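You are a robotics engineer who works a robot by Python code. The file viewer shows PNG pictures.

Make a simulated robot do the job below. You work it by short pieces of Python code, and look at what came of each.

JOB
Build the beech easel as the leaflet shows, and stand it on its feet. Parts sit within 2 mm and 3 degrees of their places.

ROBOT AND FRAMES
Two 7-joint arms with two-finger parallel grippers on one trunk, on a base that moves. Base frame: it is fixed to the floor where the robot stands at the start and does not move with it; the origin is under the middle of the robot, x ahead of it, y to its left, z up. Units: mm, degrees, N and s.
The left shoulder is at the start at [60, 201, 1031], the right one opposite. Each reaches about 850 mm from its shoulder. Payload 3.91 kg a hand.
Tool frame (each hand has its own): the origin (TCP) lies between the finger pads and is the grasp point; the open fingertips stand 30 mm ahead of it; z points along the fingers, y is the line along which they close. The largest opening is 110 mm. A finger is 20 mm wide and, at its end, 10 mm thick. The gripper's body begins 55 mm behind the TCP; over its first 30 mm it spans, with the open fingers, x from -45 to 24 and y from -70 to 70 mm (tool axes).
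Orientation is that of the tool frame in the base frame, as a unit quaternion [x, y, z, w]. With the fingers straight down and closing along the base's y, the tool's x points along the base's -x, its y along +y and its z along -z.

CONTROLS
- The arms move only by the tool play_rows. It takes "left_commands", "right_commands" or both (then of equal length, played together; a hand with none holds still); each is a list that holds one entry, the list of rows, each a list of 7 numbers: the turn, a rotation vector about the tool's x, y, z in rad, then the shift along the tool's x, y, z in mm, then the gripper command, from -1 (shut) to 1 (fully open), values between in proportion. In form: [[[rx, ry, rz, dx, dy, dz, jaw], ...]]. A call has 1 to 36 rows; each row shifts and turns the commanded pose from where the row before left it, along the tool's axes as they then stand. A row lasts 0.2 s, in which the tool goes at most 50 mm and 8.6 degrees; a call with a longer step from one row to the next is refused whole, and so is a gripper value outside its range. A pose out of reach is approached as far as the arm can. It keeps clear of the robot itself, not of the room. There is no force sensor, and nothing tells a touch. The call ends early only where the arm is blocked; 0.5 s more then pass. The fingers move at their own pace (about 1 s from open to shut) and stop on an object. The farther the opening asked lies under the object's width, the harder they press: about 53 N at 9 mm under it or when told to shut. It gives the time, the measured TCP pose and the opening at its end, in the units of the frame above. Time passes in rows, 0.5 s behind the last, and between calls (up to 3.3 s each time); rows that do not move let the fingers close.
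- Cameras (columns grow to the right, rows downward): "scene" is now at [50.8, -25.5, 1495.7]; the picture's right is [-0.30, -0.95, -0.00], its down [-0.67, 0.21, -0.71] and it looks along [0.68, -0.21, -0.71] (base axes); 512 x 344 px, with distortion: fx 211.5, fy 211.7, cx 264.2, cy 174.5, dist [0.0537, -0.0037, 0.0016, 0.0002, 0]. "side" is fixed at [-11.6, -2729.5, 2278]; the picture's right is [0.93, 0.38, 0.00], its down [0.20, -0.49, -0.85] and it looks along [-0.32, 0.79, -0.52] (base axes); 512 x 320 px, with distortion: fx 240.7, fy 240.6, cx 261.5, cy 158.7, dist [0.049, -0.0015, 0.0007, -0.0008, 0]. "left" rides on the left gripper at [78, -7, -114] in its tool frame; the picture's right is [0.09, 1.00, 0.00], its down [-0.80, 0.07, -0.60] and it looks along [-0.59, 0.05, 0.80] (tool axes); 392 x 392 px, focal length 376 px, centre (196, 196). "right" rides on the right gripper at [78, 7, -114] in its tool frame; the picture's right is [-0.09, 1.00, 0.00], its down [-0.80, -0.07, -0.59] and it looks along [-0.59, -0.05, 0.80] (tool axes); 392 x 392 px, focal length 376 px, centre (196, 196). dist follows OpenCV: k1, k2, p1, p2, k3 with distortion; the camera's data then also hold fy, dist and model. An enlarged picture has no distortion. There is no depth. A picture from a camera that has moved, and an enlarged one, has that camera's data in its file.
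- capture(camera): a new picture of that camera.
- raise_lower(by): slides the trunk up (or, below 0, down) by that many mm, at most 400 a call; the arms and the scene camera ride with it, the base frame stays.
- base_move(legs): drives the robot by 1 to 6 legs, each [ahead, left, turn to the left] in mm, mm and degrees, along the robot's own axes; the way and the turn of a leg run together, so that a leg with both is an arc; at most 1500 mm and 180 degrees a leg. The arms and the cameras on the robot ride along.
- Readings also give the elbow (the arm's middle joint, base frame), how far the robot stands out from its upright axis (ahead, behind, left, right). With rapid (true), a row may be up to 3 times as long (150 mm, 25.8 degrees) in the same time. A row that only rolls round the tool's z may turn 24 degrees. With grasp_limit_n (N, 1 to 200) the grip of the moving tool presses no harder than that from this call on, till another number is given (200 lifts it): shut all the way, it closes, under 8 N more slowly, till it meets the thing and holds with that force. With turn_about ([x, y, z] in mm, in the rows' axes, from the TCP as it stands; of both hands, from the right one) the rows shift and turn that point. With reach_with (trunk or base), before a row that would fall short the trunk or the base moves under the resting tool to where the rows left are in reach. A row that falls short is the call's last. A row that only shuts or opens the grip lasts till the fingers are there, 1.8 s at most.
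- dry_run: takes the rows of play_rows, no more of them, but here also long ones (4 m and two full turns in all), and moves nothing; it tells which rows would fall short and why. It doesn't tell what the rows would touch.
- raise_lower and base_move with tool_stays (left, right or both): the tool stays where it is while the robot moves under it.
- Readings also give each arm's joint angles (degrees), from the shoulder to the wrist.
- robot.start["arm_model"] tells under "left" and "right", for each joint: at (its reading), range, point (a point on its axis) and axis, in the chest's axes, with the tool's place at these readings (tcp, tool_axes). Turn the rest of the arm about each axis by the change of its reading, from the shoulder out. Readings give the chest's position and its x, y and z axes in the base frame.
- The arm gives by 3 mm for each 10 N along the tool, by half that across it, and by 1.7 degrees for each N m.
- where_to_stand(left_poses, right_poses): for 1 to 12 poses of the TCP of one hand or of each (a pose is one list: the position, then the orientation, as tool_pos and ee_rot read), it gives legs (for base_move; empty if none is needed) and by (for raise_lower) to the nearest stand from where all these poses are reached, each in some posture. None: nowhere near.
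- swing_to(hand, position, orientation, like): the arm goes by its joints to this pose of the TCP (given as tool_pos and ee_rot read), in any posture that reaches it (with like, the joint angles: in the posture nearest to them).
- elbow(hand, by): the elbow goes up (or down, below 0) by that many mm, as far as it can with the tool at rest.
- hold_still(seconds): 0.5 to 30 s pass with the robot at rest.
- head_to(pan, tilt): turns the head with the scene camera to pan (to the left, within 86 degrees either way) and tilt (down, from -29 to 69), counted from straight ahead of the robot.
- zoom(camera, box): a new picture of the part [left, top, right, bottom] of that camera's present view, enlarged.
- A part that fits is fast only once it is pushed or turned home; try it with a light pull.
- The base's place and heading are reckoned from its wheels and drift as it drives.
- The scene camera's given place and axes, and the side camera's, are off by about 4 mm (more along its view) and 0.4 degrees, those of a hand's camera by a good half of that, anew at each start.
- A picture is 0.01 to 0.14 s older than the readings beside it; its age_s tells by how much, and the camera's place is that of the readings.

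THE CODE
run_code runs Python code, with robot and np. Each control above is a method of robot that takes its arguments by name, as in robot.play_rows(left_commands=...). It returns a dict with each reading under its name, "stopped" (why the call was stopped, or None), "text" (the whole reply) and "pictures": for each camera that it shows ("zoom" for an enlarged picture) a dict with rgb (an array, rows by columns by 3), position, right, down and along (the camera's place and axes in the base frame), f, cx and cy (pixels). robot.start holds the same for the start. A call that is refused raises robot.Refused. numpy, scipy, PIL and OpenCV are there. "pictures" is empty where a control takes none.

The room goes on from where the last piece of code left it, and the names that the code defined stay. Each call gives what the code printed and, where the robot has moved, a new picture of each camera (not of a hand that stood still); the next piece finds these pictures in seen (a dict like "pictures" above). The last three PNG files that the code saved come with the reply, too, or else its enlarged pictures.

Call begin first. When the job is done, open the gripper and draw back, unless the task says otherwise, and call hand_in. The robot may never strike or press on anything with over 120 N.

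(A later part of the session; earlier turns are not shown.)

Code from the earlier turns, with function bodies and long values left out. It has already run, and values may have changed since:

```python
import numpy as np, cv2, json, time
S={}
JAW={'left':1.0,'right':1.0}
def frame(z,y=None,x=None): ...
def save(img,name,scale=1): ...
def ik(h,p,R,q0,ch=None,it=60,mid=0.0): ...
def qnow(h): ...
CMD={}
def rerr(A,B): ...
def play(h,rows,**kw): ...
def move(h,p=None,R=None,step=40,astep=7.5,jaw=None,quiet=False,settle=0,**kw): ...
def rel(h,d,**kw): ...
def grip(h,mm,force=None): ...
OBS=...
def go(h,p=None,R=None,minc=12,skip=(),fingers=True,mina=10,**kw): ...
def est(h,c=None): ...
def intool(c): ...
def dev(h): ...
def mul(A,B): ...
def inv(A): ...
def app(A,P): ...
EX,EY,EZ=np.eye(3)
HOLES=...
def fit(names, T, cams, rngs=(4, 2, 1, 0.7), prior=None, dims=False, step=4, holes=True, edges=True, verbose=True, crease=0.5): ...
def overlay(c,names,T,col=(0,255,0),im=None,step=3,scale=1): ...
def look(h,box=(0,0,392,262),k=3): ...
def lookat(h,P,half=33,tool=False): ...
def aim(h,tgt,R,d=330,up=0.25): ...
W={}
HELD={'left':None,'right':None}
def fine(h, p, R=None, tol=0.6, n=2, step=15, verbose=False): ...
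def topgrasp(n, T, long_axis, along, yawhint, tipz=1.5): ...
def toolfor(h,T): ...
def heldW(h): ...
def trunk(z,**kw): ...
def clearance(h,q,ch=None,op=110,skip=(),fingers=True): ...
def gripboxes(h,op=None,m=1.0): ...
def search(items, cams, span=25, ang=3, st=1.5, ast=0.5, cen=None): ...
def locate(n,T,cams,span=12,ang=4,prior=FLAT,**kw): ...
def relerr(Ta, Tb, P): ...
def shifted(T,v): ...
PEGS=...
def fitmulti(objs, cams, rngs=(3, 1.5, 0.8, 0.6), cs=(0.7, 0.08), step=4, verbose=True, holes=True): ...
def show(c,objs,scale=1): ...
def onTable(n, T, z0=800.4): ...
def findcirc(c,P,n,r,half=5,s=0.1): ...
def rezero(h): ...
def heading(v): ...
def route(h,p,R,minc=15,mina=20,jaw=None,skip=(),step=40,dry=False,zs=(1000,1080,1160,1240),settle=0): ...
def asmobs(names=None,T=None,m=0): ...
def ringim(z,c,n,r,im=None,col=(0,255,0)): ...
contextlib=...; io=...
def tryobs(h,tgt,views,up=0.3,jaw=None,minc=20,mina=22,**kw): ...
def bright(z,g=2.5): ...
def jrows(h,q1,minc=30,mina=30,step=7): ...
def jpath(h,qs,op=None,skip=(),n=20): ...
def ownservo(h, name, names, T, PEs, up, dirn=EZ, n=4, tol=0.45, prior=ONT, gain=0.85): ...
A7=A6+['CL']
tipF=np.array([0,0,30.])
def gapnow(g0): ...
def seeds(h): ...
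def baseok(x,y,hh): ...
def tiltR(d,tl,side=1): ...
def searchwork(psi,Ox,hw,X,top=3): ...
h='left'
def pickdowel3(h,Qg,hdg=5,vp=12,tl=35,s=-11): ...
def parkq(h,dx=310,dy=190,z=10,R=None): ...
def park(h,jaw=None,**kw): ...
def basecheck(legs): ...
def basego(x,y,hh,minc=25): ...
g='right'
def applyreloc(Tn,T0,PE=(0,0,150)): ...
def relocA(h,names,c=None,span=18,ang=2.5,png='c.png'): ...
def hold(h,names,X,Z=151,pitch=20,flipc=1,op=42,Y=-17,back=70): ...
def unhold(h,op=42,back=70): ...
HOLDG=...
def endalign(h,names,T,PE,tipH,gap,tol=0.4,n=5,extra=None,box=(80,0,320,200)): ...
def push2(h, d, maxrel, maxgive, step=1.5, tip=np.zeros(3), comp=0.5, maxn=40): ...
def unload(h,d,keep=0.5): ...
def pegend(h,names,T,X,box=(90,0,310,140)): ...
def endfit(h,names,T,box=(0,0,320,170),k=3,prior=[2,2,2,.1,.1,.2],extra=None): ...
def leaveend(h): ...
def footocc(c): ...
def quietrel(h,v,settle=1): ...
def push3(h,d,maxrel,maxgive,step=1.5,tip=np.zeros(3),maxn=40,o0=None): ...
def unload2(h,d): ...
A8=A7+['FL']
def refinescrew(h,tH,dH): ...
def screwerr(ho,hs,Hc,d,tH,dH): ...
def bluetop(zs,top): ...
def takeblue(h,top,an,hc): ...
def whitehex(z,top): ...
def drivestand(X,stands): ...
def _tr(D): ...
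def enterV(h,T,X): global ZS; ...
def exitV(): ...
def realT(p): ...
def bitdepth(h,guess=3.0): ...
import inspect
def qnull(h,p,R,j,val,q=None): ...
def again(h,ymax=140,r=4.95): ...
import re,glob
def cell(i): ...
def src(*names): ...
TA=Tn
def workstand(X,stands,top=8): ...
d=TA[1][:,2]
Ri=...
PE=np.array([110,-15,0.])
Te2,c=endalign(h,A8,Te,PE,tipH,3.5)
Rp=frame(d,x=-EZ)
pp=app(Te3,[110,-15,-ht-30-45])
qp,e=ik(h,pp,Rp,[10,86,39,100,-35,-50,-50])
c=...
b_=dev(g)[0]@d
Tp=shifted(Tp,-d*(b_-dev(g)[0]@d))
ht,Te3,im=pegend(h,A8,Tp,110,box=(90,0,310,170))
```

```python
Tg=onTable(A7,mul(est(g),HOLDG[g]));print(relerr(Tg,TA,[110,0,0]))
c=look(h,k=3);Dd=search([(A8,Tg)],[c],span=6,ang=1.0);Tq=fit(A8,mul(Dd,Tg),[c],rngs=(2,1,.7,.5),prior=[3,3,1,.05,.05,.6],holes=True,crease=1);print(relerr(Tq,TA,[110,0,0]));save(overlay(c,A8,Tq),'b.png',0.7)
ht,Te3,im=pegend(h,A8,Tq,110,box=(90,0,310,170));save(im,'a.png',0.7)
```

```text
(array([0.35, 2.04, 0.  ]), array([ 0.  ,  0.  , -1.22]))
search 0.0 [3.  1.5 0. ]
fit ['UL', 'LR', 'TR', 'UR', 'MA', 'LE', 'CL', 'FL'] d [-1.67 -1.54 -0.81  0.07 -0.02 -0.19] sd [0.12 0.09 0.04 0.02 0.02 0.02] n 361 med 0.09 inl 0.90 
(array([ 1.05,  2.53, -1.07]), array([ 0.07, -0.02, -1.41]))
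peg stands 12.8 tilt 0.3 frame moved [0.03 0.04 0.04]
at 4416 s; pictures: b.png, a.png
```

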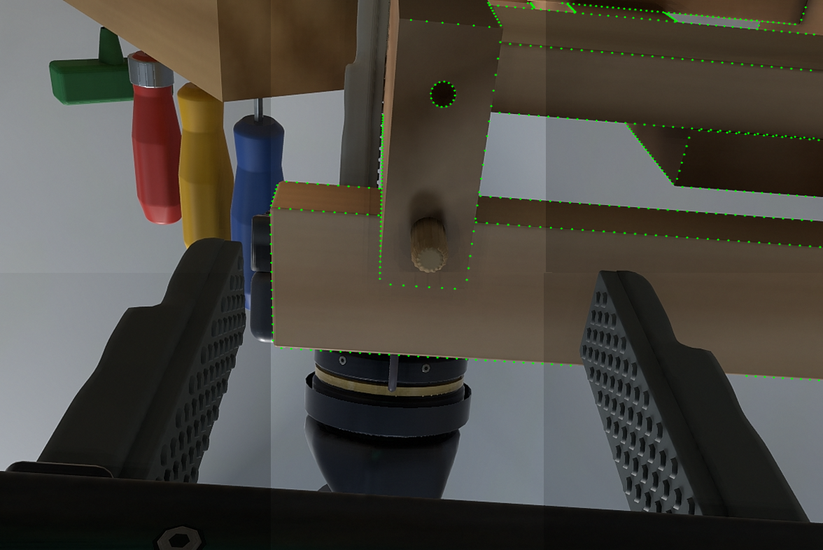

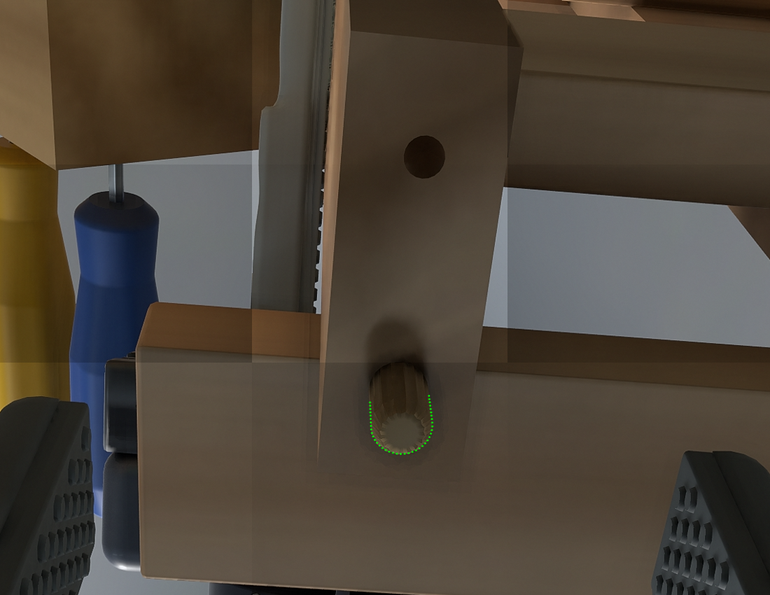

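```python
TA=onTable(A7,Tq);W['A']=TA;asmobs(A8,TA);d=Te3[1][:,2];Rp=frame(d,x=-EZ)
grip(h,0);Tp,c=endfit(h,A8,Te3)
move(h,app(Tp,[110,-15,-13-30-12]),Rp,quiet=True,step=10);fine(h,app(Tp,[110,-15,-13-30-4]),Rp);Tp,c=endfit(h,A8,Tp);print('tip',app(inv(Tp),app(c['tool'],tipF)))
rezero(h);O0=est(g)[0]
a,g_=push3(h,d,6,10,step=2,tip=tipF,o0=O0);Tp,c=endfit(h,A8,shifted(Tp,est(g)[0]-O0));print('tip',app(inv(Tp),app(c['tool'],tipF)))
for k in range(6):
    left=-app(inv(Tp),app(c['tool'],tipF))[2]-12.2
    if left<0.15 or -dev(h)[0]@d>15: break
    a,g_=push3(h,d,0.4,15,step=1,tip=tipF,o0=O0,maxn=1);Tp,c=endfit(h,A8,Tp);print('tip',app(inv(Tp),app(c['tool'],tipF)))
unload2(h,d);rel(h,-d*45,step=10,quiet=True,settle=2,jaw=70);rezero(h);print(dev(g))
go(h,aim(h,app(TA,[110,-15,-6]),Rp,175,0.2),Rp,quiet=True,settle=2,minc=6,skip=('peg',));rezero(h)
c=look(h,k=3);Dd=search([(A8,Tq)],[c],span=6,ang=1.0);Tq=fit(A8,mul(Dd,Tq),[c],rngs=(2,1,.7,.5),prior=[3,3,1,.05,.05,.6],holes=True,crease=1);print(relerr(Tq,TA,[110,0,0]))
ht,Te3,im=pegend(h,A8,Tq,110,box=(90,0,310,170));save(im,'a.png',0.7)
```

```text
left opening 0.1
tip [108.88 -16.08 -16.62]
rel/give/holder give: 1.8/0.3/2.3 3.6/0.8/2.0 3.6/2.7/2.1 3.9/4.7/1.8 2.8/5.8/3.8 3.5/6.5/6.2 3.5/8.4/8.3 3.0/10.3/10.9
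tip [109.2  -15.92 -12.89]
rel/give/holder give: 0.2/11.3/12.7
tip [109.19 -15.94 -12.82]
rel/give/holder give: 0.7/12.6/13.7
tip [109.18 -15.93 -12.81]
rel/give/holder give: 0.1/13.7/13.5
tip [109.19 -15.94 -12.75]
rel/give/holder give: 0.5/14.2/13.5
tip [109.19 -15.95 -12.27]
unloaded [-0.44 -1.07  0.79] [ 0.41 -0.5   0.58]
(array([ 0.71, -0.96,  0.16]), array([ 0.64, -0.39, -0.68]))
search 0.5 [ 0.  -1.5  0. ]
fit ['UL', 'LR', 'TR', 'UR', 'MA', 'LE', 'CL', 'FL'] d [ 1.7   1.29  1.38  0.01  0.02 -0.01] sd [0.12 0.09 0.04 0.02 0.02 0.02] n 394 med 0.08 inl 0.86 
(array([ 2.59, -0.88,  0.34]), array([0.07, 0.  , 0.49]))
peg stands 12.3 tilt 0.4 frame moved [0.02 0.   0.03]
at 4433 s; pictures: scene, left, side, a.png
```

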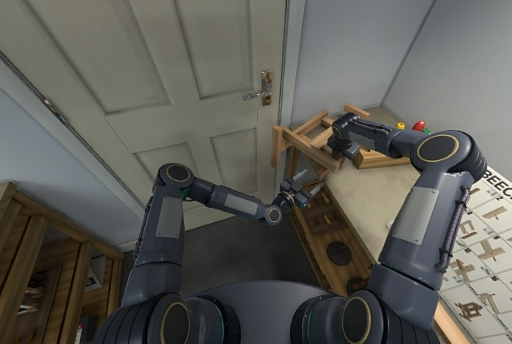

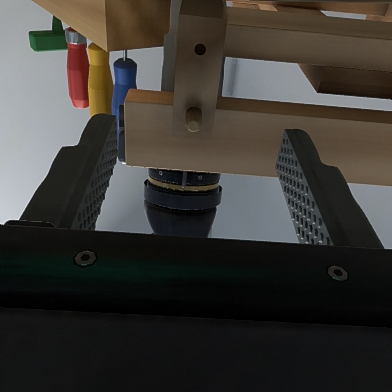

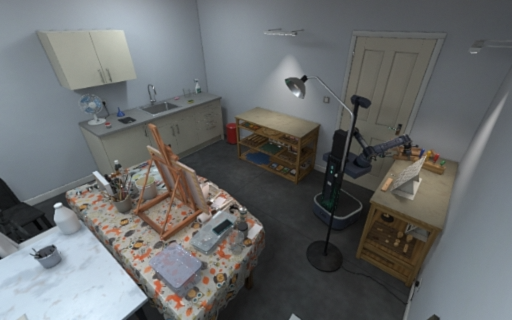

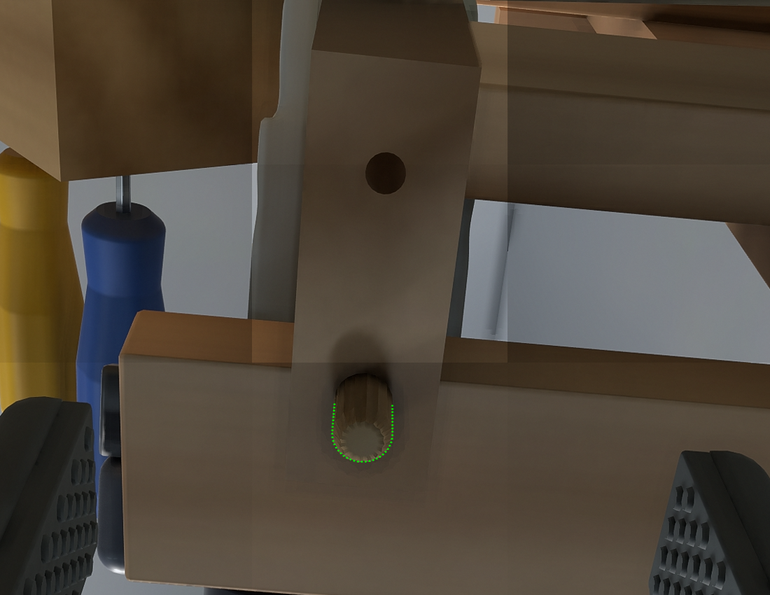

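```python
PEGS['UR']=[([110,-15,0],[0,0,-1],12.3)];OBS.pop('peg')
open('/workdir/notes.txt','a').write('t=4433 step 19 done (12.3 out)\n')
unhold(g);c=look(g,k=2);TA=onTable(A7,fit(A8,onTable(A7,Tq),[c],rngs=(3,1.5,.7),prior=[3,3,.3,.05,.05,1],holes=False));W['A']=TA;asmobs(A8,TA);print(TA[0],heading(TA[1][:,2]))
go(g,CMD[g][0]+[-20,-20,120],quiet=True);park(g)
q=leaveend(h);jrows(h,q,minc=25,mina=30);park(h,jaw=62);print(qnow(h))
trunk(1115);print(OBS['FB'],OBS['leaf'],OBS['lamp'],W.get('FL'))
print(basecheck([(90,-260,0),(110,-380,0)]))
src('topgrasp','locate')
```

```text
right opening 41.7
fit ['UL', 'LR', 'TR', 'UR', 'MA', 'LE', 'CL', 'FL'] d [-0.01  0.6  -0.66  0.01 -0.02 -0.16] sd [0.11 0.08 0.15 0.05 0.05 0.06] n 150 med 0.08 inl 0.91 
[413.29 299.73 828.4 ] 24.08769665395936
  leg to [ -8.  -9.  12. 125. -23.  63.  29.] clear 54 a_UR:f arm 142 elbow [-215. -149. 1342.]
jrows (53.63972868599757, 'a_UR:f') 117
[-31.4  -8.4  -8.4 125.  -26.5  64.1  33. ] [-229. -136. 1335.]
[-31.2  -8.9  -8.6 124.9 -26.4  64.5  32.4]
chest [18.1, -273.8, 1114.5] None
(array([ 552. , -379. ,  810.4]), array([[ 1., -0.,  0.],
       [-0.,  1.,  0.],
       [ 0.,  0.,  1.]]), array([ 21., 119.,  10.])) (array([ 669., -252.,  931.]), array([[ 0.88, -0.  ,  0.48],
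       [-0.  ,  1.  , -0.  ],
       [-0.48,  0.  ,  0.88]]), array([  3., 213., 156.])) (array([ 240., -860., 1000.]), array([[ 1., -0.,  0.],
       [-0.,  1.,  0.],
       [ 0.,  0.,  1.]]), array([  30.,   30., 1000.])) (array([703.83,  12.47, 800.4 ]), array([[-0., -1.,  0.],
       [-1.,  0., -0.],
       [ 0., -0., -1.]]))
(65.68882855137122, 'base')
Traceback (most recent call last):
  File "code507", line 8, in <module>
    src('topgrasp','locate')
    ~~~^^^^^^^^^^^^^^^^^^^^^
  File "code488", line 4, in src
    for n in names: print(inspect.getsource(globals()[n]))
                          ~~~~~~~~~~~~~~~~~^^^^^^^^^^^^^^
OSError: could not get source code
at 4449 s; pictures: scene, right, left, side, 7009_zoom.png, 7010_zoom.png, 7011_zoom.png
```

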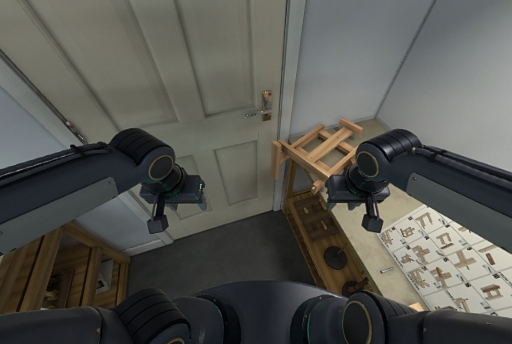

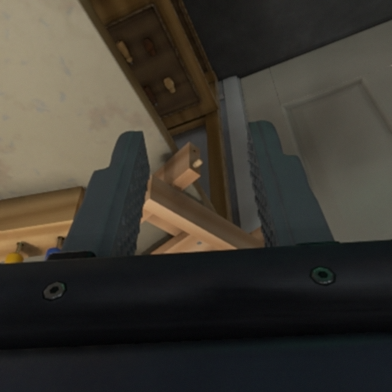

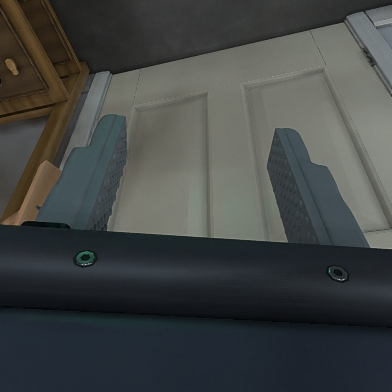

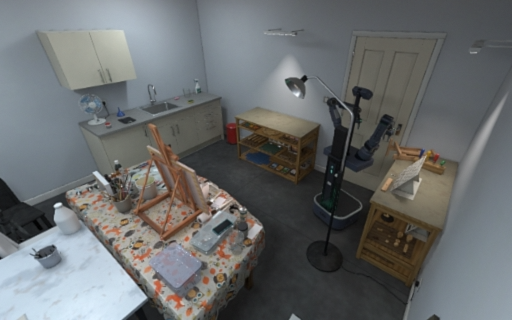

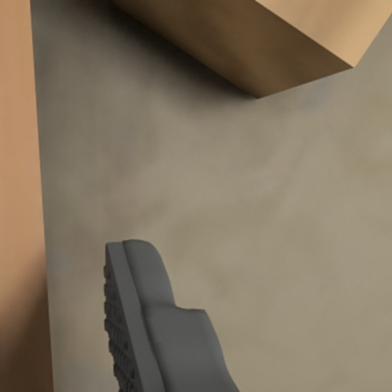

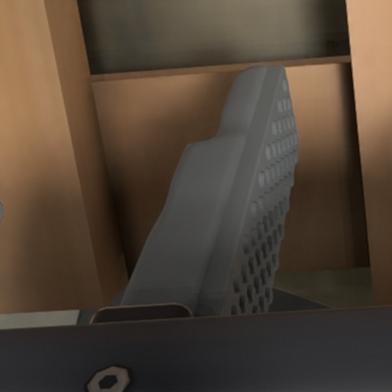

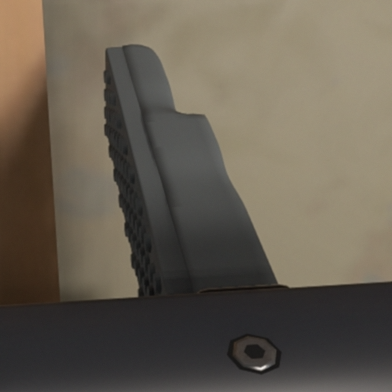

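```python
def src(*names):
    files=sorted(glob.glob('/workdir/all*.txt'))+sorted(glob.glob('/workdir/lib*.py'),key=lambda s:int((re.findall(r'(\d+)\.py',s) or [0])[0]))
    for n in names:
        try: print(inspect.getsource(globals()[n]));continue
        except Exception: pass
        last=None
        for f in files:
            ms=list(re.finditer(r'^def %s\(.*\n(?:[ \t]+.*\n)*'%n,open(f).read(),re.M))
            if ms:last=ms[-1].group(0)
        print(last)
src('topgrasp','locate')
basego(105,-380,0);park(g,dx=220,dy=330)
W['FR']=(np.array([442,-379,800.4]),np.array([[1,0,0],[0,-1,0],[0,0,-1.]]))
c=tryobs(h,[552,-370,820],[(20,58,400),(0,58,400),(30,55,380)],jaw=100)
c=look(h,k=2);Tf=locate('FR',W['FR'],[c],span=18,ang=3);print(Tf[0],heading(Tf[1][:,1]));save(show(c,[('FR',Tf)]),'a.png')
```

```text
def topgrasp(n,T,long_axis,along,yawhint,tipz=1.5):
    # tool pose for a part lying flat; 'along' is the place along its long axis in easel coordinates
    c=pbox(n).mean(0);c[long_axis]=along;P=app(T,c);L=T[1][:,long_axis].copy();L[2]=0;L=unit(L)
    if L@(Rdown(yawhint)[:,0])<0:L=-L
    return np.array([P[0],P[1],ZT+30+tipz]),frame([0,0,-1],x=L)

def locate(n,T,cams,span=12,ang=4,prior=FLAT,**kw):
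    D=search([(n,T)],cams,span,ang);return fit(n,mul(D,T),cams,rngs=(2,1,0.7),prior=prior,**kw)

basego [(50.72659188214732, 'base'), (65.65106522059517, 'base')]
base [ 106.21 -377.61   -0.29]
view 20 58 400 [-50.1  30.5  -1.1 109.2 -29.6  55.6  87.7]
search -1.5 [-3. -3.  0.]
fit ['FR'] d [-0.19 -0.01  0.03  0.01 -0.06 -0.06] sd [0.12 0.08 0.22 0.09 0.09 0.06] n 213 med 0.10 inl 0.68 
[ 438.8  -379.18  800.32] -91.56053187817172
at 4458 s; pictures: scene, right, left, side, a.png
```

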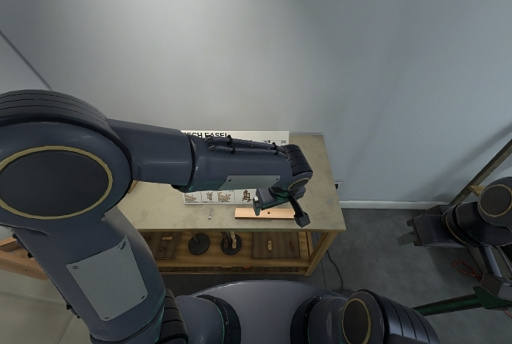

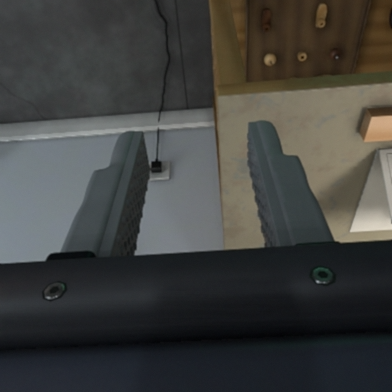

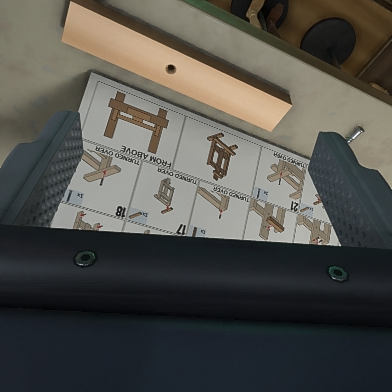

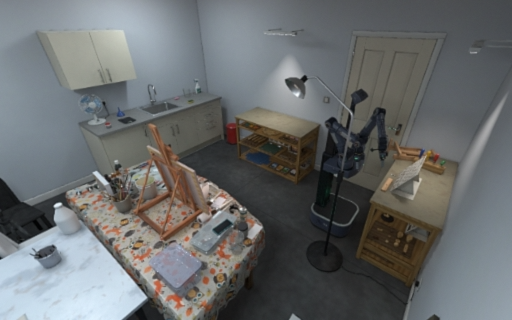

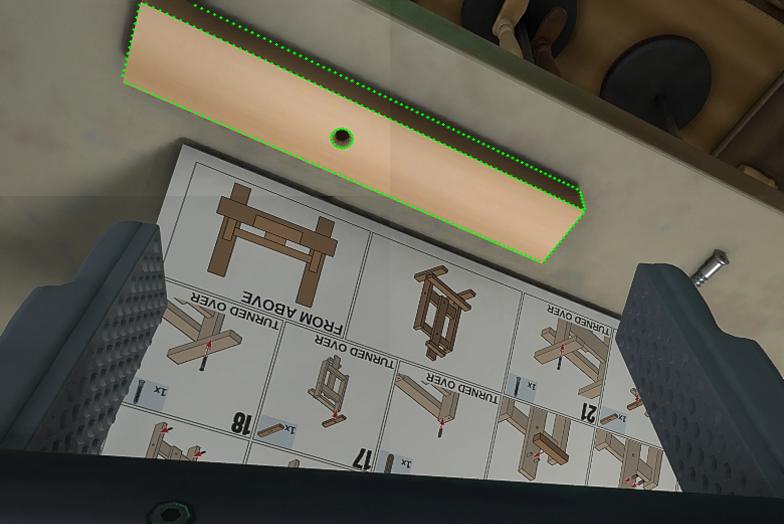

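```python
W['FR']=onTable('FR',Tf);OBS.pop('FB',None)
pG,RG=topgrasp('FR',W['FR'],1,-15,90,tipz=2.2);print(pG,RG[:,0]@W['FR'][1][:,1])
grip(h,56);route(h,pG+[0,0,90],RG,jaw=56,minc=12,settle=2);rezero(h);print(qnow(h))
c=look(h,k=3);Tf=onTable('FR',fit('FR',W['FR'],[c],rngs=(3,1.5,.7),prior=[3,3,.3,.05,.05,1]));pG,RG=topgrasp('FR',Tf,1,-15,90,tipz=2.2)
save(overlay(c,'FR',Tf),'b.png',0.6)
qq,e=ik(h,pG,RG,qnow(h));print(qq,e,clearance(h,qq,None,56,('table',)))
```

```text
[ 549.16 -367.19  832.2 ] 1.0
left opening 56.1
[-36.3  51.3 -15.   99.1  -9.8  39.8 122.7]
fit ['FR'] d [ 0.44 -1.2  -0.14 -0.01  0.    0.04] sd [0.05 0.14 0.19 0.05 0.05 0.04] n 99 med 0.03 inl 1.00 
[-32.51  64.15 -14.79  96.33  -9.89  29.33 122.66] 0.13740058311725678 (6.18727246843552, 'leaf:f')
at 4461 s; pictures: scene, left, side, b.png
```

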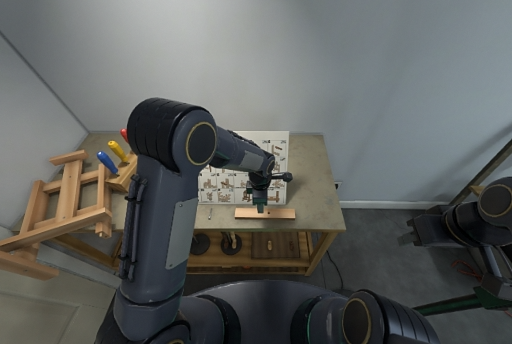

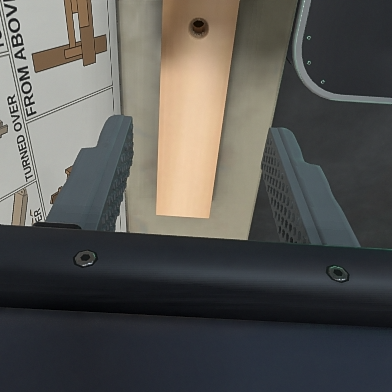

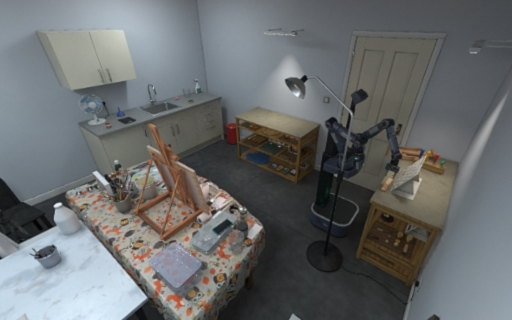

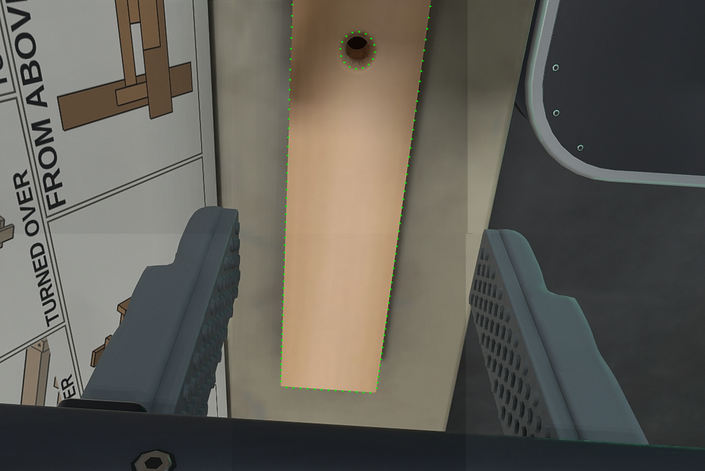

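```python
grip(h,50)
go(h,pG+[0,0,45],RG,quiet=True,minc=6);fine(h,pG+[0,0,28],RG);rel(h,[0,0,-28],step=8,settle=1,quiet=True);print(dev(h))
w=grip(h,0,force=200);play(h,[[0,0,0,0,0,0,-1]]*2);HELD[h]=('FR',mul(inv(est(h)),Tf));print(dev(h))
rel(h,[0,0,15],step=6,quiet=True);go(h,CMD[h][0]+[-25,0,70],step=20,quiet=True,minc=5,settle=1)
c=look(h,k=3);ci=intool(c);ci['occ']=[((np.zeros(3),np.eye(3)),a,b) for a,b in gripboxes(h)]
Th=fit('FR',HELD[h][1],[ci],rngs=(2,1,.7,.5),prior=[1,.4,.5,.3,.3,.3],holes=False,step=2)
hc,rr,q=findcirc(ci,app(Th,[110,15,-20]),Th[1]@-EZ,5.2,half=4);print('csk',app(inv(Th),hc),rr,q,hc)
save(ringim(ci,hc,Th[1]@-EZ,5.2,overlay(ci,'FR',Th)),'a.png',0.8)
```

```text
left opening 50.3
(array([ 1.05, -0.49,  1.26]), array([-0.03,  0.15,  0.17]))
left opening 39.4
(array([ 0.74, -0.36,  1.  ]), array([ 0.07, -0.18,  0.21]))
fit ['FR'] d [-0.    0.12 -0.08  0.   -0.13 -0.04] sd [1.   0.05 0.19 0.3  0.23 0.06] n 69 med 0.02 inl 1.00 
csk [110.09  15.53 -20.  ] 5.200374610106419 0.9791666666666666 [29.87  0.05 12.04]
at 4471 s; pictures: scene, left, side, a.png
```

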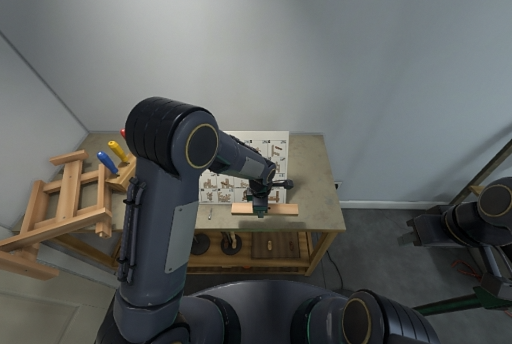

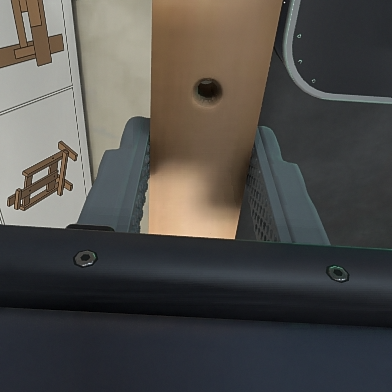

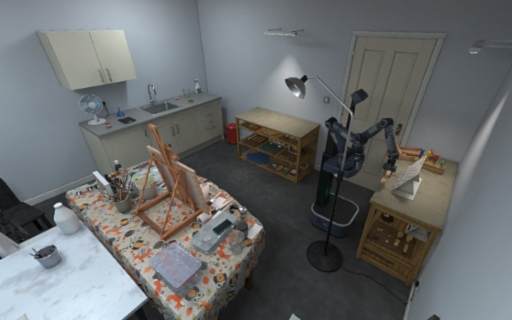

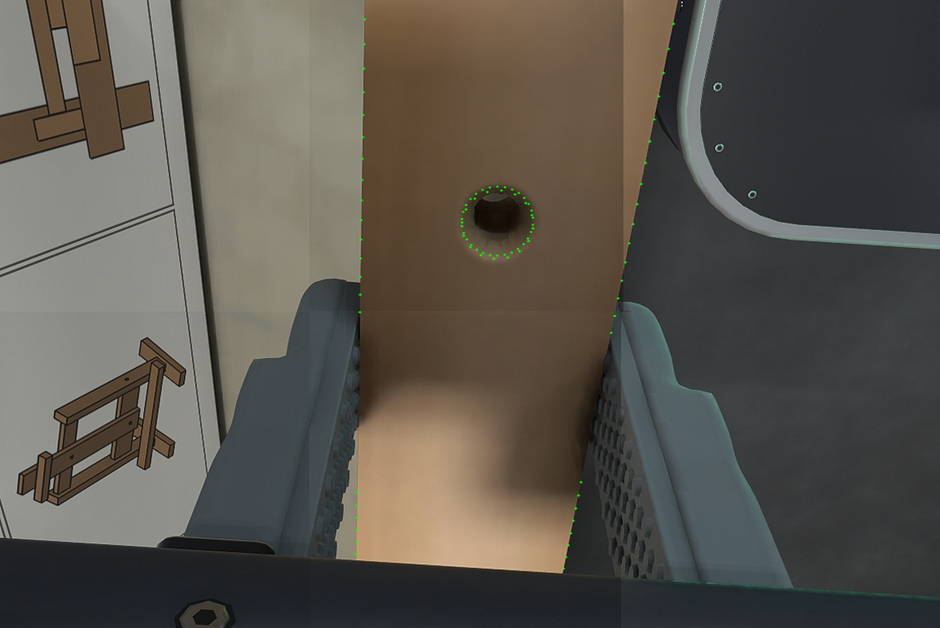

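```python
HELD[h]=('FR',shifted(Th,hc-app(Th,[110,15,-20])));print(app(HELD[h][1],[110,-15,0]))
go(h,CMD[h][0]+[-70,40,130],quiet=True,minc=10);park(h);park(g);print(qnow(h),qnow(g))
basego(90,-255,72);trunk(1030)
c=tryobs(g,app(TA,[60,-20,160]),[(50,55,420),(70,55,400),(40,60,400)],jaw=100);relocA(g,A8)
d=TA[1][:,2];pf,Rf=toolfor(h,shifted(TA,-d*75));qf,e=ik(h,pf,Rf,[13,90,36,108,-37,-60,-53]);print(qf,e);jpath(h,[qf])
```

```text
[-0.14  0.1  32.02]
[-10.8  -9.1   9.  124.8 -23.3  63.2  28.5] [ 12.2 -10.1  30.3 125.2 -19.4  61.2  25.2]
basego [(60.410097194153735, 'ownarm'), (49.51660388164021, 'base')]
base [  85.93 -255.64   74.61]
chest [13.0, -268.3, 1030.5] None
view 50 55 420 [  9.1  26.1  24.   71.5 -39.6  77.8  40.3]
fit ['UL', 'LR', 'TR', 'UR', 'MA', 'LE', 'CL', 'FL'] d [-0.01  0.06 -1.01 -0.04 -0.19 -0.22] sd [0.06 0.08 0.11 0.03 0.02 0.02] n 924 med 0.22 inl 0.71 
reloc: turn -0.28 shift [ 1.49 -1.02  0.  ] base [  84.43 -254.41   74.33]
[ 11.49  90.46  35.98 106.23 -38.35 -57.39 -52.  ] 0.0030552218793290934
  leg to [ 11.  90.  36. 106. -38. -57. -52.] clear 53 shoulders arm 148 elbow [ -64.  194. 1005.]
at 4489 s; pictures: scene, right, left, side, c.png
```

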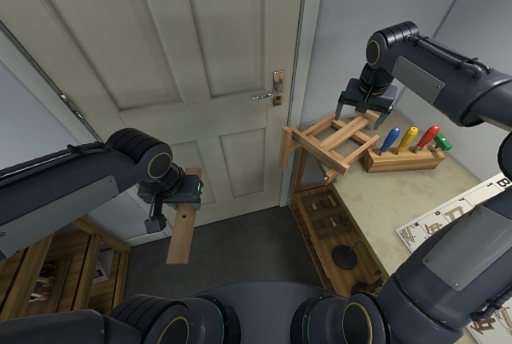

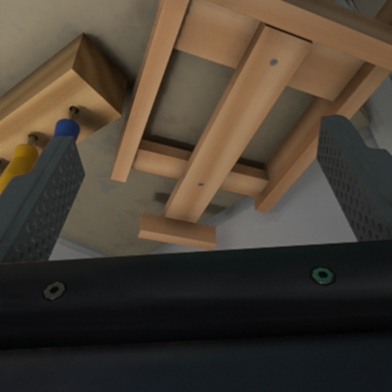

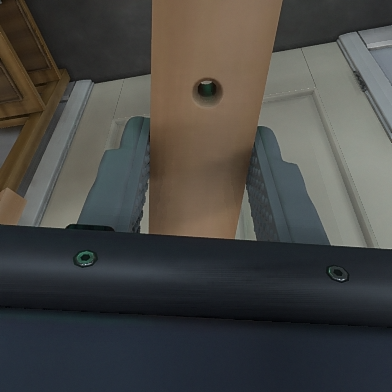

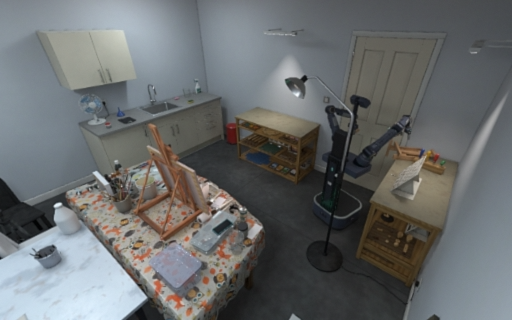

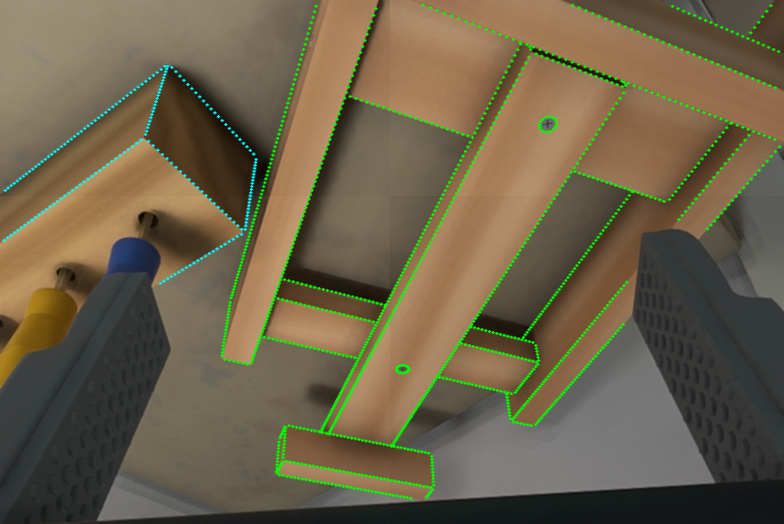

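```python
jrows(h,qf,minc=25,mina=30);move(h,pf,Rf,quiet=True,settle=2);rezero(h);print(qnow(h))
Tf=heldW(h);tg=app(Tf,[110,0,0])
c=tryobs(g,tg,[(150,40,280),(140,40,280),(150,50,280),(130,45,300)],jaw=100,minc=18)
z=lookat(g,tg,60);n_=Tf[1][:,2]
for Y,r in ((-15,3.9),(15,3.5)):
    hc,rr,q=findcirc(z,app(Tf,[110,Y,0]),n_,r,half=5);print(app(inv(Tf),hc),rr,q)
save(overlay(bright(z,1.5),'FR',Tf),'a.png',1.6)
```

```text
jrows (52.78973174748292, 'shoulders') 148
[  1.   84.5  25.3 106.  -35.5 -65.6 -39.9] [ -20.  185. 1060.]
[  1.   84.5  25.3 106.5 -35.4 -66.  -40.2]
view 150 40 280 [ 56.9  31.2  53.5  99.1 -17.   56.1 -77.5]
[111.19 -15.83  -0.  ] 3.901906889986233 0.4583333333333333
[111.47  13.66  -0.  ] 3.5007952338991846 0.5416666666666666
at 4497 s; pictures: scene, right, left, side, a.png
```

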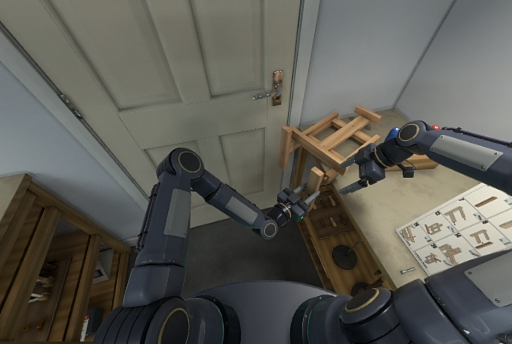

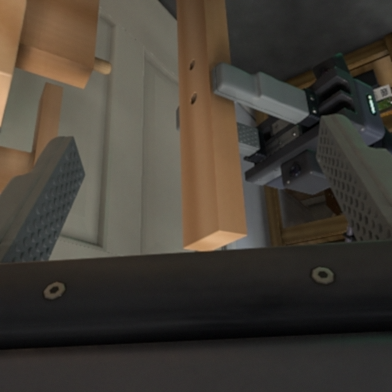

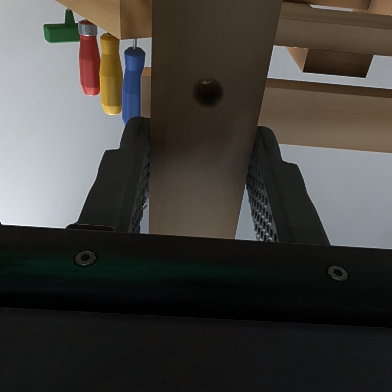

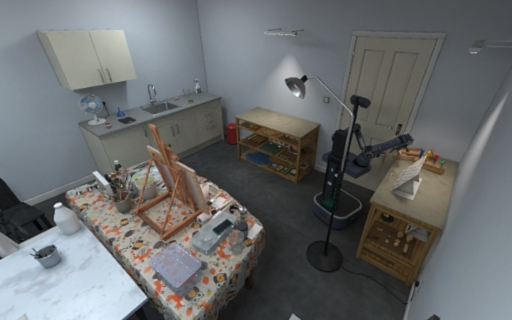

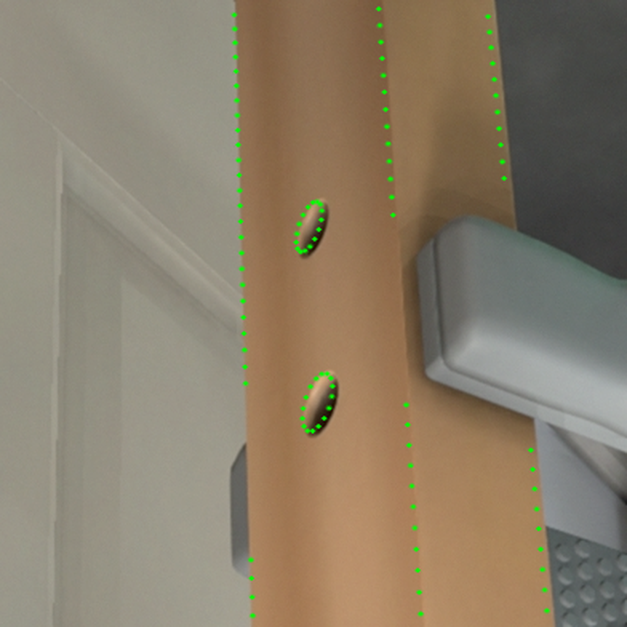

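```python
go(g,CMD[g][0]+[0,0,60],quiet=True,jaw=42)
Tn=hold(g,A8,110);print(relerr(Tn,TA,[110,0,0]))
p,R=toolfor(h,shifted(TA,-d*32-TA[1][:,0]*52));go(h,p,R,quiet=True,settle=2,minc=8,step=20);rezero(h)
c=look(h,k=3);c['occ']+=footocc(c)
(Te,),cs=fitmulti([(A8,Tn,[3,3,1.5,.2,.2,.4])],[c],cs=(0.01,0.001),step=2);print(relerr(Te,Tn,[110,-15,0]))
hc,rr,q=findcirc(c,app(Te,[110,15,0]),-d,2.43,half=3);print(app(inv(Te),hc),q)
save(show(c,[(A8,Te)]),'a.png')
```

```text
right opening 41.7
fit ['UL', 'LR', 'TR', 'UR', 'MA', 'LE', 'CL', 'FL'] d [-1.13 -1.05 -0.94  0.01 -0.03 -0.17] sd [0.12 0.08 0.16 0.05 0.05 0.06] n 143 med 0.09 inl 0.90 
right opening 19.8
right opening 20.0
hold dev [ 1.16 -0.24 -0.58] (array([ 0.33,  0.72, -0.63]), array([0.36, 0.18, 0.28])) [  28.3   57.4   35.9   69.5  -76.1   61.8 -102.4]
(array([-1.7 , -0.59,  0.  ]), array([-0.  , -0.  , -0.17]))
  obj ['UL', 'LR', 'TR', 'UR', 'MA', 'LE', 'CL', 'FL'] d [ 2.07  0.61 -0.9   0.01  0.1   0.19] n 645 med 0.07 inl 0.97
  cams [[-0.0, -0.0, 0.0, 0.0, -0.0, -0.0]]
(array([ 2.73,  0.08, -0.65]), array([0.01, 0.1 , 0.19]))
[109.82  15.09   0.  ] 1.0
at 4511 s; pictures: scene, right, left, side, c.png, a.png
```

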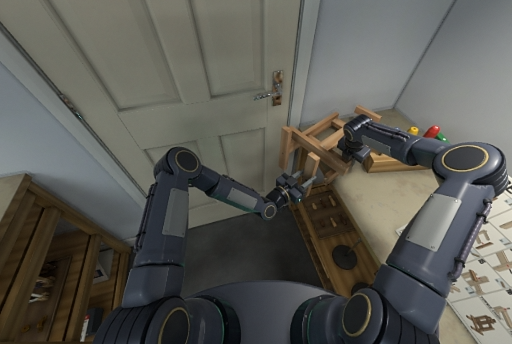

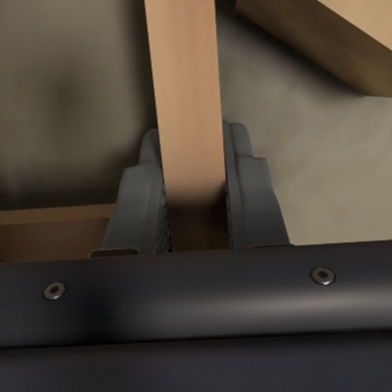

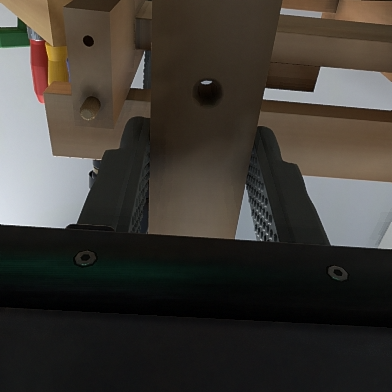

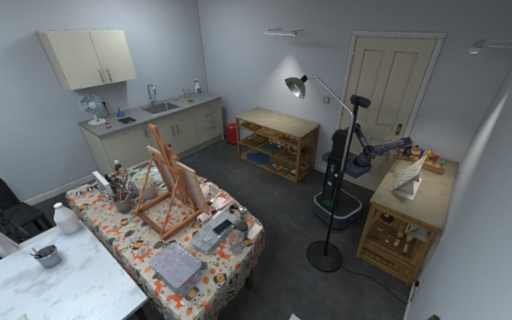

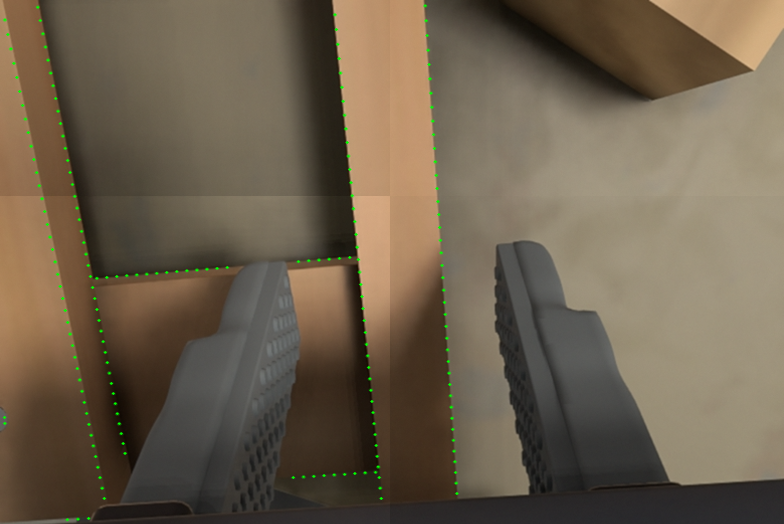

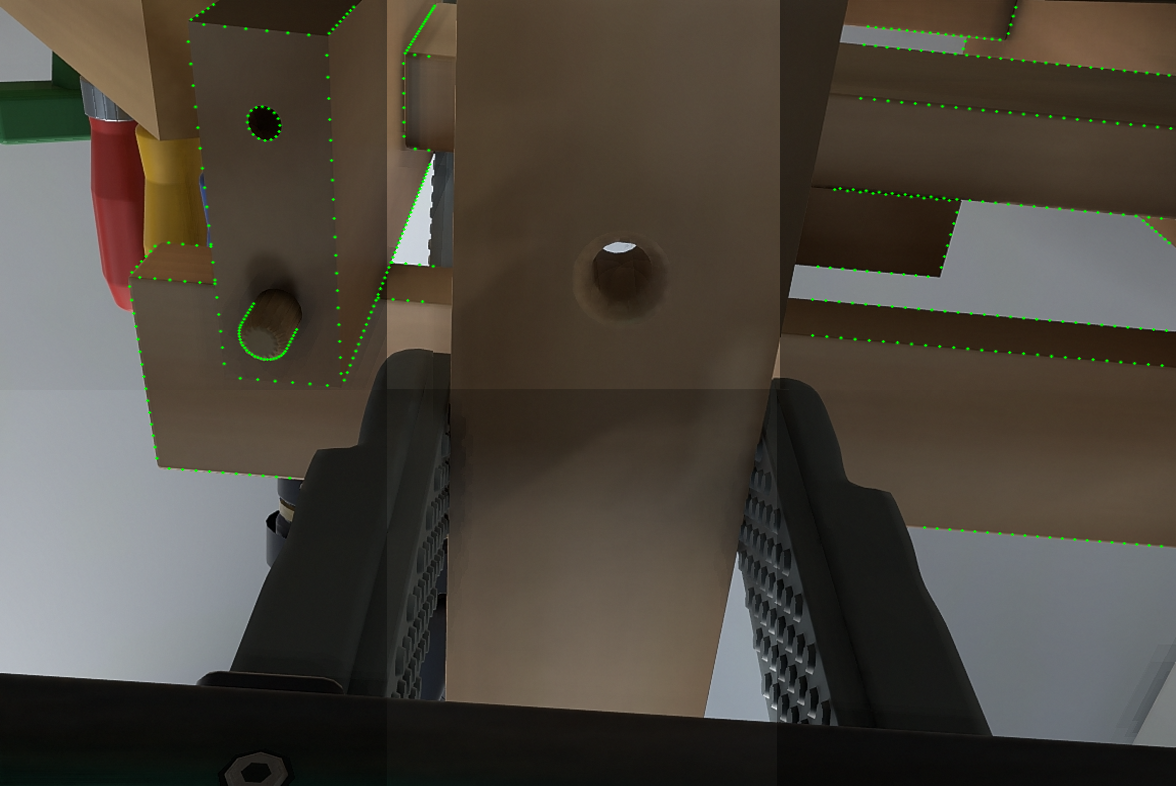

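```python
rezero(g);d=Te[1][:,2]
p,R=toolfor(h,shifted(Te,-d*24));move(h,p,R,quiet=True,step=15,settle=1);fine(h,p+d*6,R)
Tm,Tp,c=ownservo(h,'FR',A8,Te,[[110,-15,0],[110,15,0]],16.5,dirn=-d,prior=[1,1,1,.1,.1,.1],tol=0.4,n=5)
print(relerr(Tm,Te,[110,-15,0])[0]@Te[1]);save(show(c,[(A8,Tm)],0.7),'a.png')
```

```text
err [ 0.23 -0.11  0.22  0.27 -0.11  0.2 ] ang [-0.03 -0.01 -0.07]
[-0.66 -0.02 -0.62]
at 4514 s; pictures: scene, left, side, a.png
```

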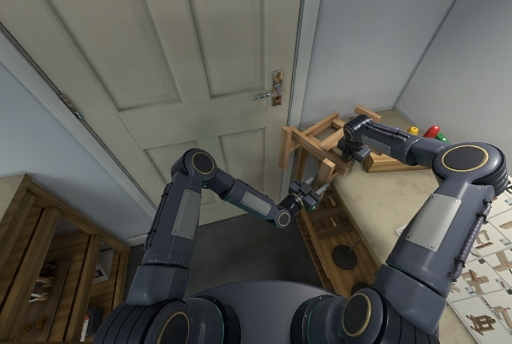

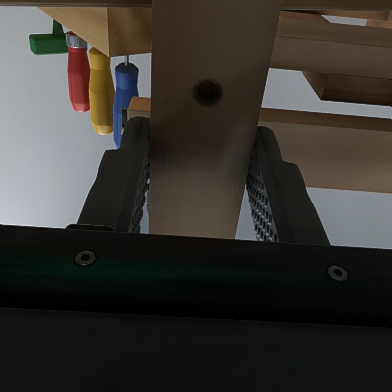

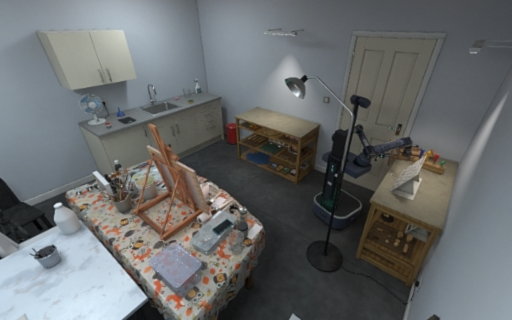

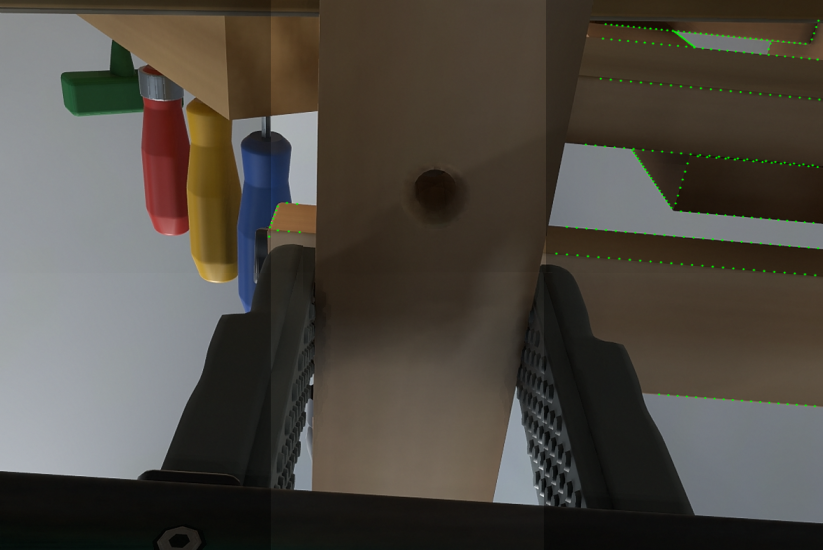

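```python
rezero(h);rezero(g);tipC=app(HELD[h][1],[110,-15,0]);O0=est(g)[0]
a,g_=push3(h,d,17.5,14,tip=tipC,o0=O0)
print(dev(h),dev(g),S['left_opening'])
c=look(h,k=3);c['occ']+=footocc(c)
with contextlib.redirect_stdout(io.StringIO()): (Tm2,),cs=fitmulti([(A8,shifted(Tm,est(g)[0]-O0),[2,2,2,.2,.2,.5])],[c],holes=False)
Tp=mul(cs[0]['tool'],HELD[h][1]);print([relerr(Tp,Tm2,P)[0]@Tm2[1] for P in ([110,-15,0],[110,15,0])],rerr(Tp[1],Tm2[1])@Tm2[1]);save(show(cs[0],[(A8,Tm2),('FR',Tp)],0.7),'a.png')
```

```text
rel/give/holder give: 2.2/-0.7/0.1 2.6/0.4/0.1 4.7/-0.3/0.1 4.8/1.1/0.1 5.2/1.6/0.7 6.9/1.4/0.8 7.3/2.5/0.8 7.7/3.2/1.2 8.6/3.2/3.5 9.4/3.7/5.5 10.2/4.8/5.0 10.6/5.9/7.0 11.5/7.1/8.0 12.6/7.1/8.5 12.9/8.4/8.3 13.9/8.7/8.5 14.3/9.6/10.2 14.3/11.3/12.1 14.4/12.7/13.7 14.9/13.9/15.2 14.8/15.1/15.5
(array([-12.91,  -8.17,  -0.8 ]), array([-0.06, -0.37, -0.21])) (array([16.02,  2.19,  0.06]), array([ 0.78, -0.73, -0.37])) 39.4
[array([ 0.16,  0.67, -1.41]), array([ 0.23,  0.67, -1.38])] [ 0.05 -0.25 -0.13]
at 4530 s; pictures: scene, right, left, side, a.png
```

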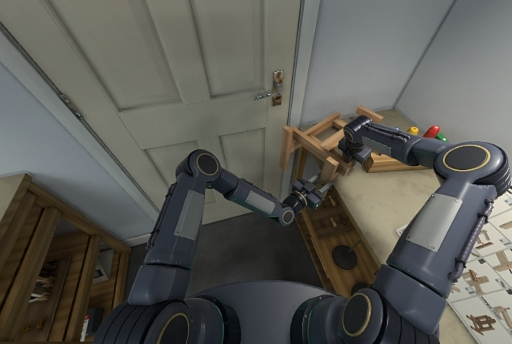

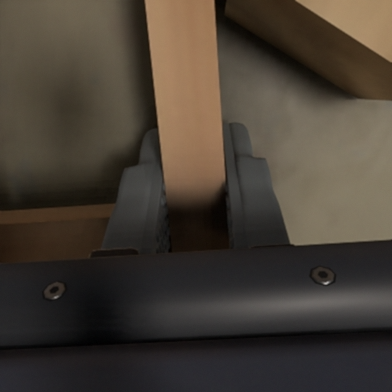

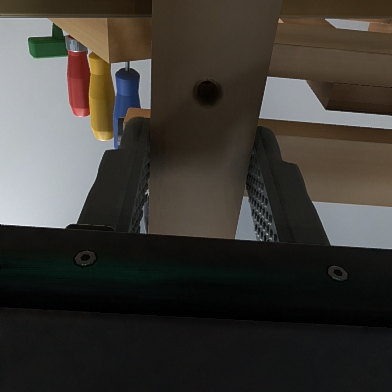

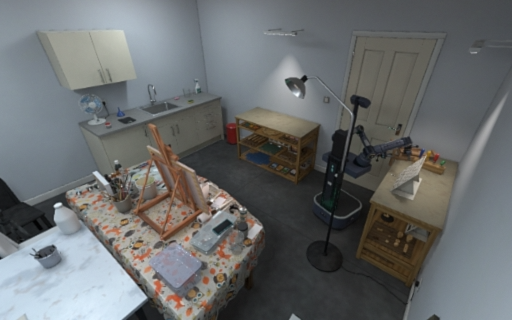

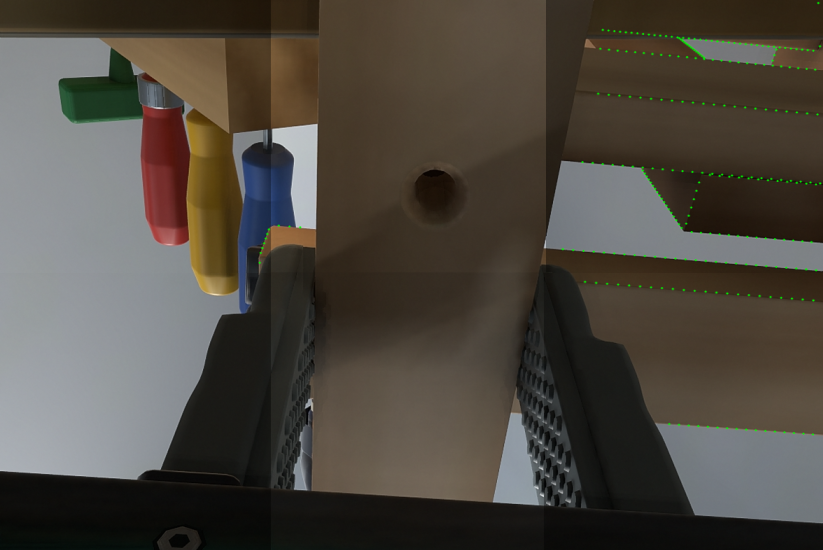

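```python
unload2(h,d);unhold(g)
c=look(g,k=2);Tn=onTable(A7,fit(A8,onTable(A7,Tn),[c],rngs=(3,1.5,.7),prior=[3,3,.3,.05,.05,1],holes=False));print(relerr(Tn,TA,[110,0,0]));TA=Tn;W['A']=TA;asmobs(A8,TA)
OBS['foot']=(app(TA,[110,0,-10]),TA[1],np.array([20,118,10.]))
HL=HELD[h];HELD[h]=None
tg=app(TA,[120,0,3])
c=tryobs(g,tg,[(115,35,250),(115,45,260),(115,40,290)],jaw=100,minc=15,mina=15)
HELD[h]=HL
z=lookat(g,app(TA,[120,0,0]),55);print(app(inv(TA),z['position']));save(bright(z,1.6)['rgb'],'a.png',2)
```

```text
unloaded [-0.21 -1.69 -0.4 ] [ 2.04 -2.75  0.28]
right opening 41.8
fit ['UL', 'LR', 'TR', 'UR', 'MA', 'LE', 'CL', 'FL'] d [ 3.57 -2.2  -0.6   0.01 -0.03 -0.34] sd [0.13 0.09 0.25 0.05 0.05 0.07] n 139 med 0.16 inl 0.67 
(array([ 0.72, -1.85,  0.  ]), array([-0.  , -0.  , -0.51]))
view 115 35 250 [ 63.9  26.6  51.3 110.4 -16.3  29.3 -53.1]
[ 323.35 -146.97    2.65]
at 4541 s; pictures: scene, right, left, side, a.png
```

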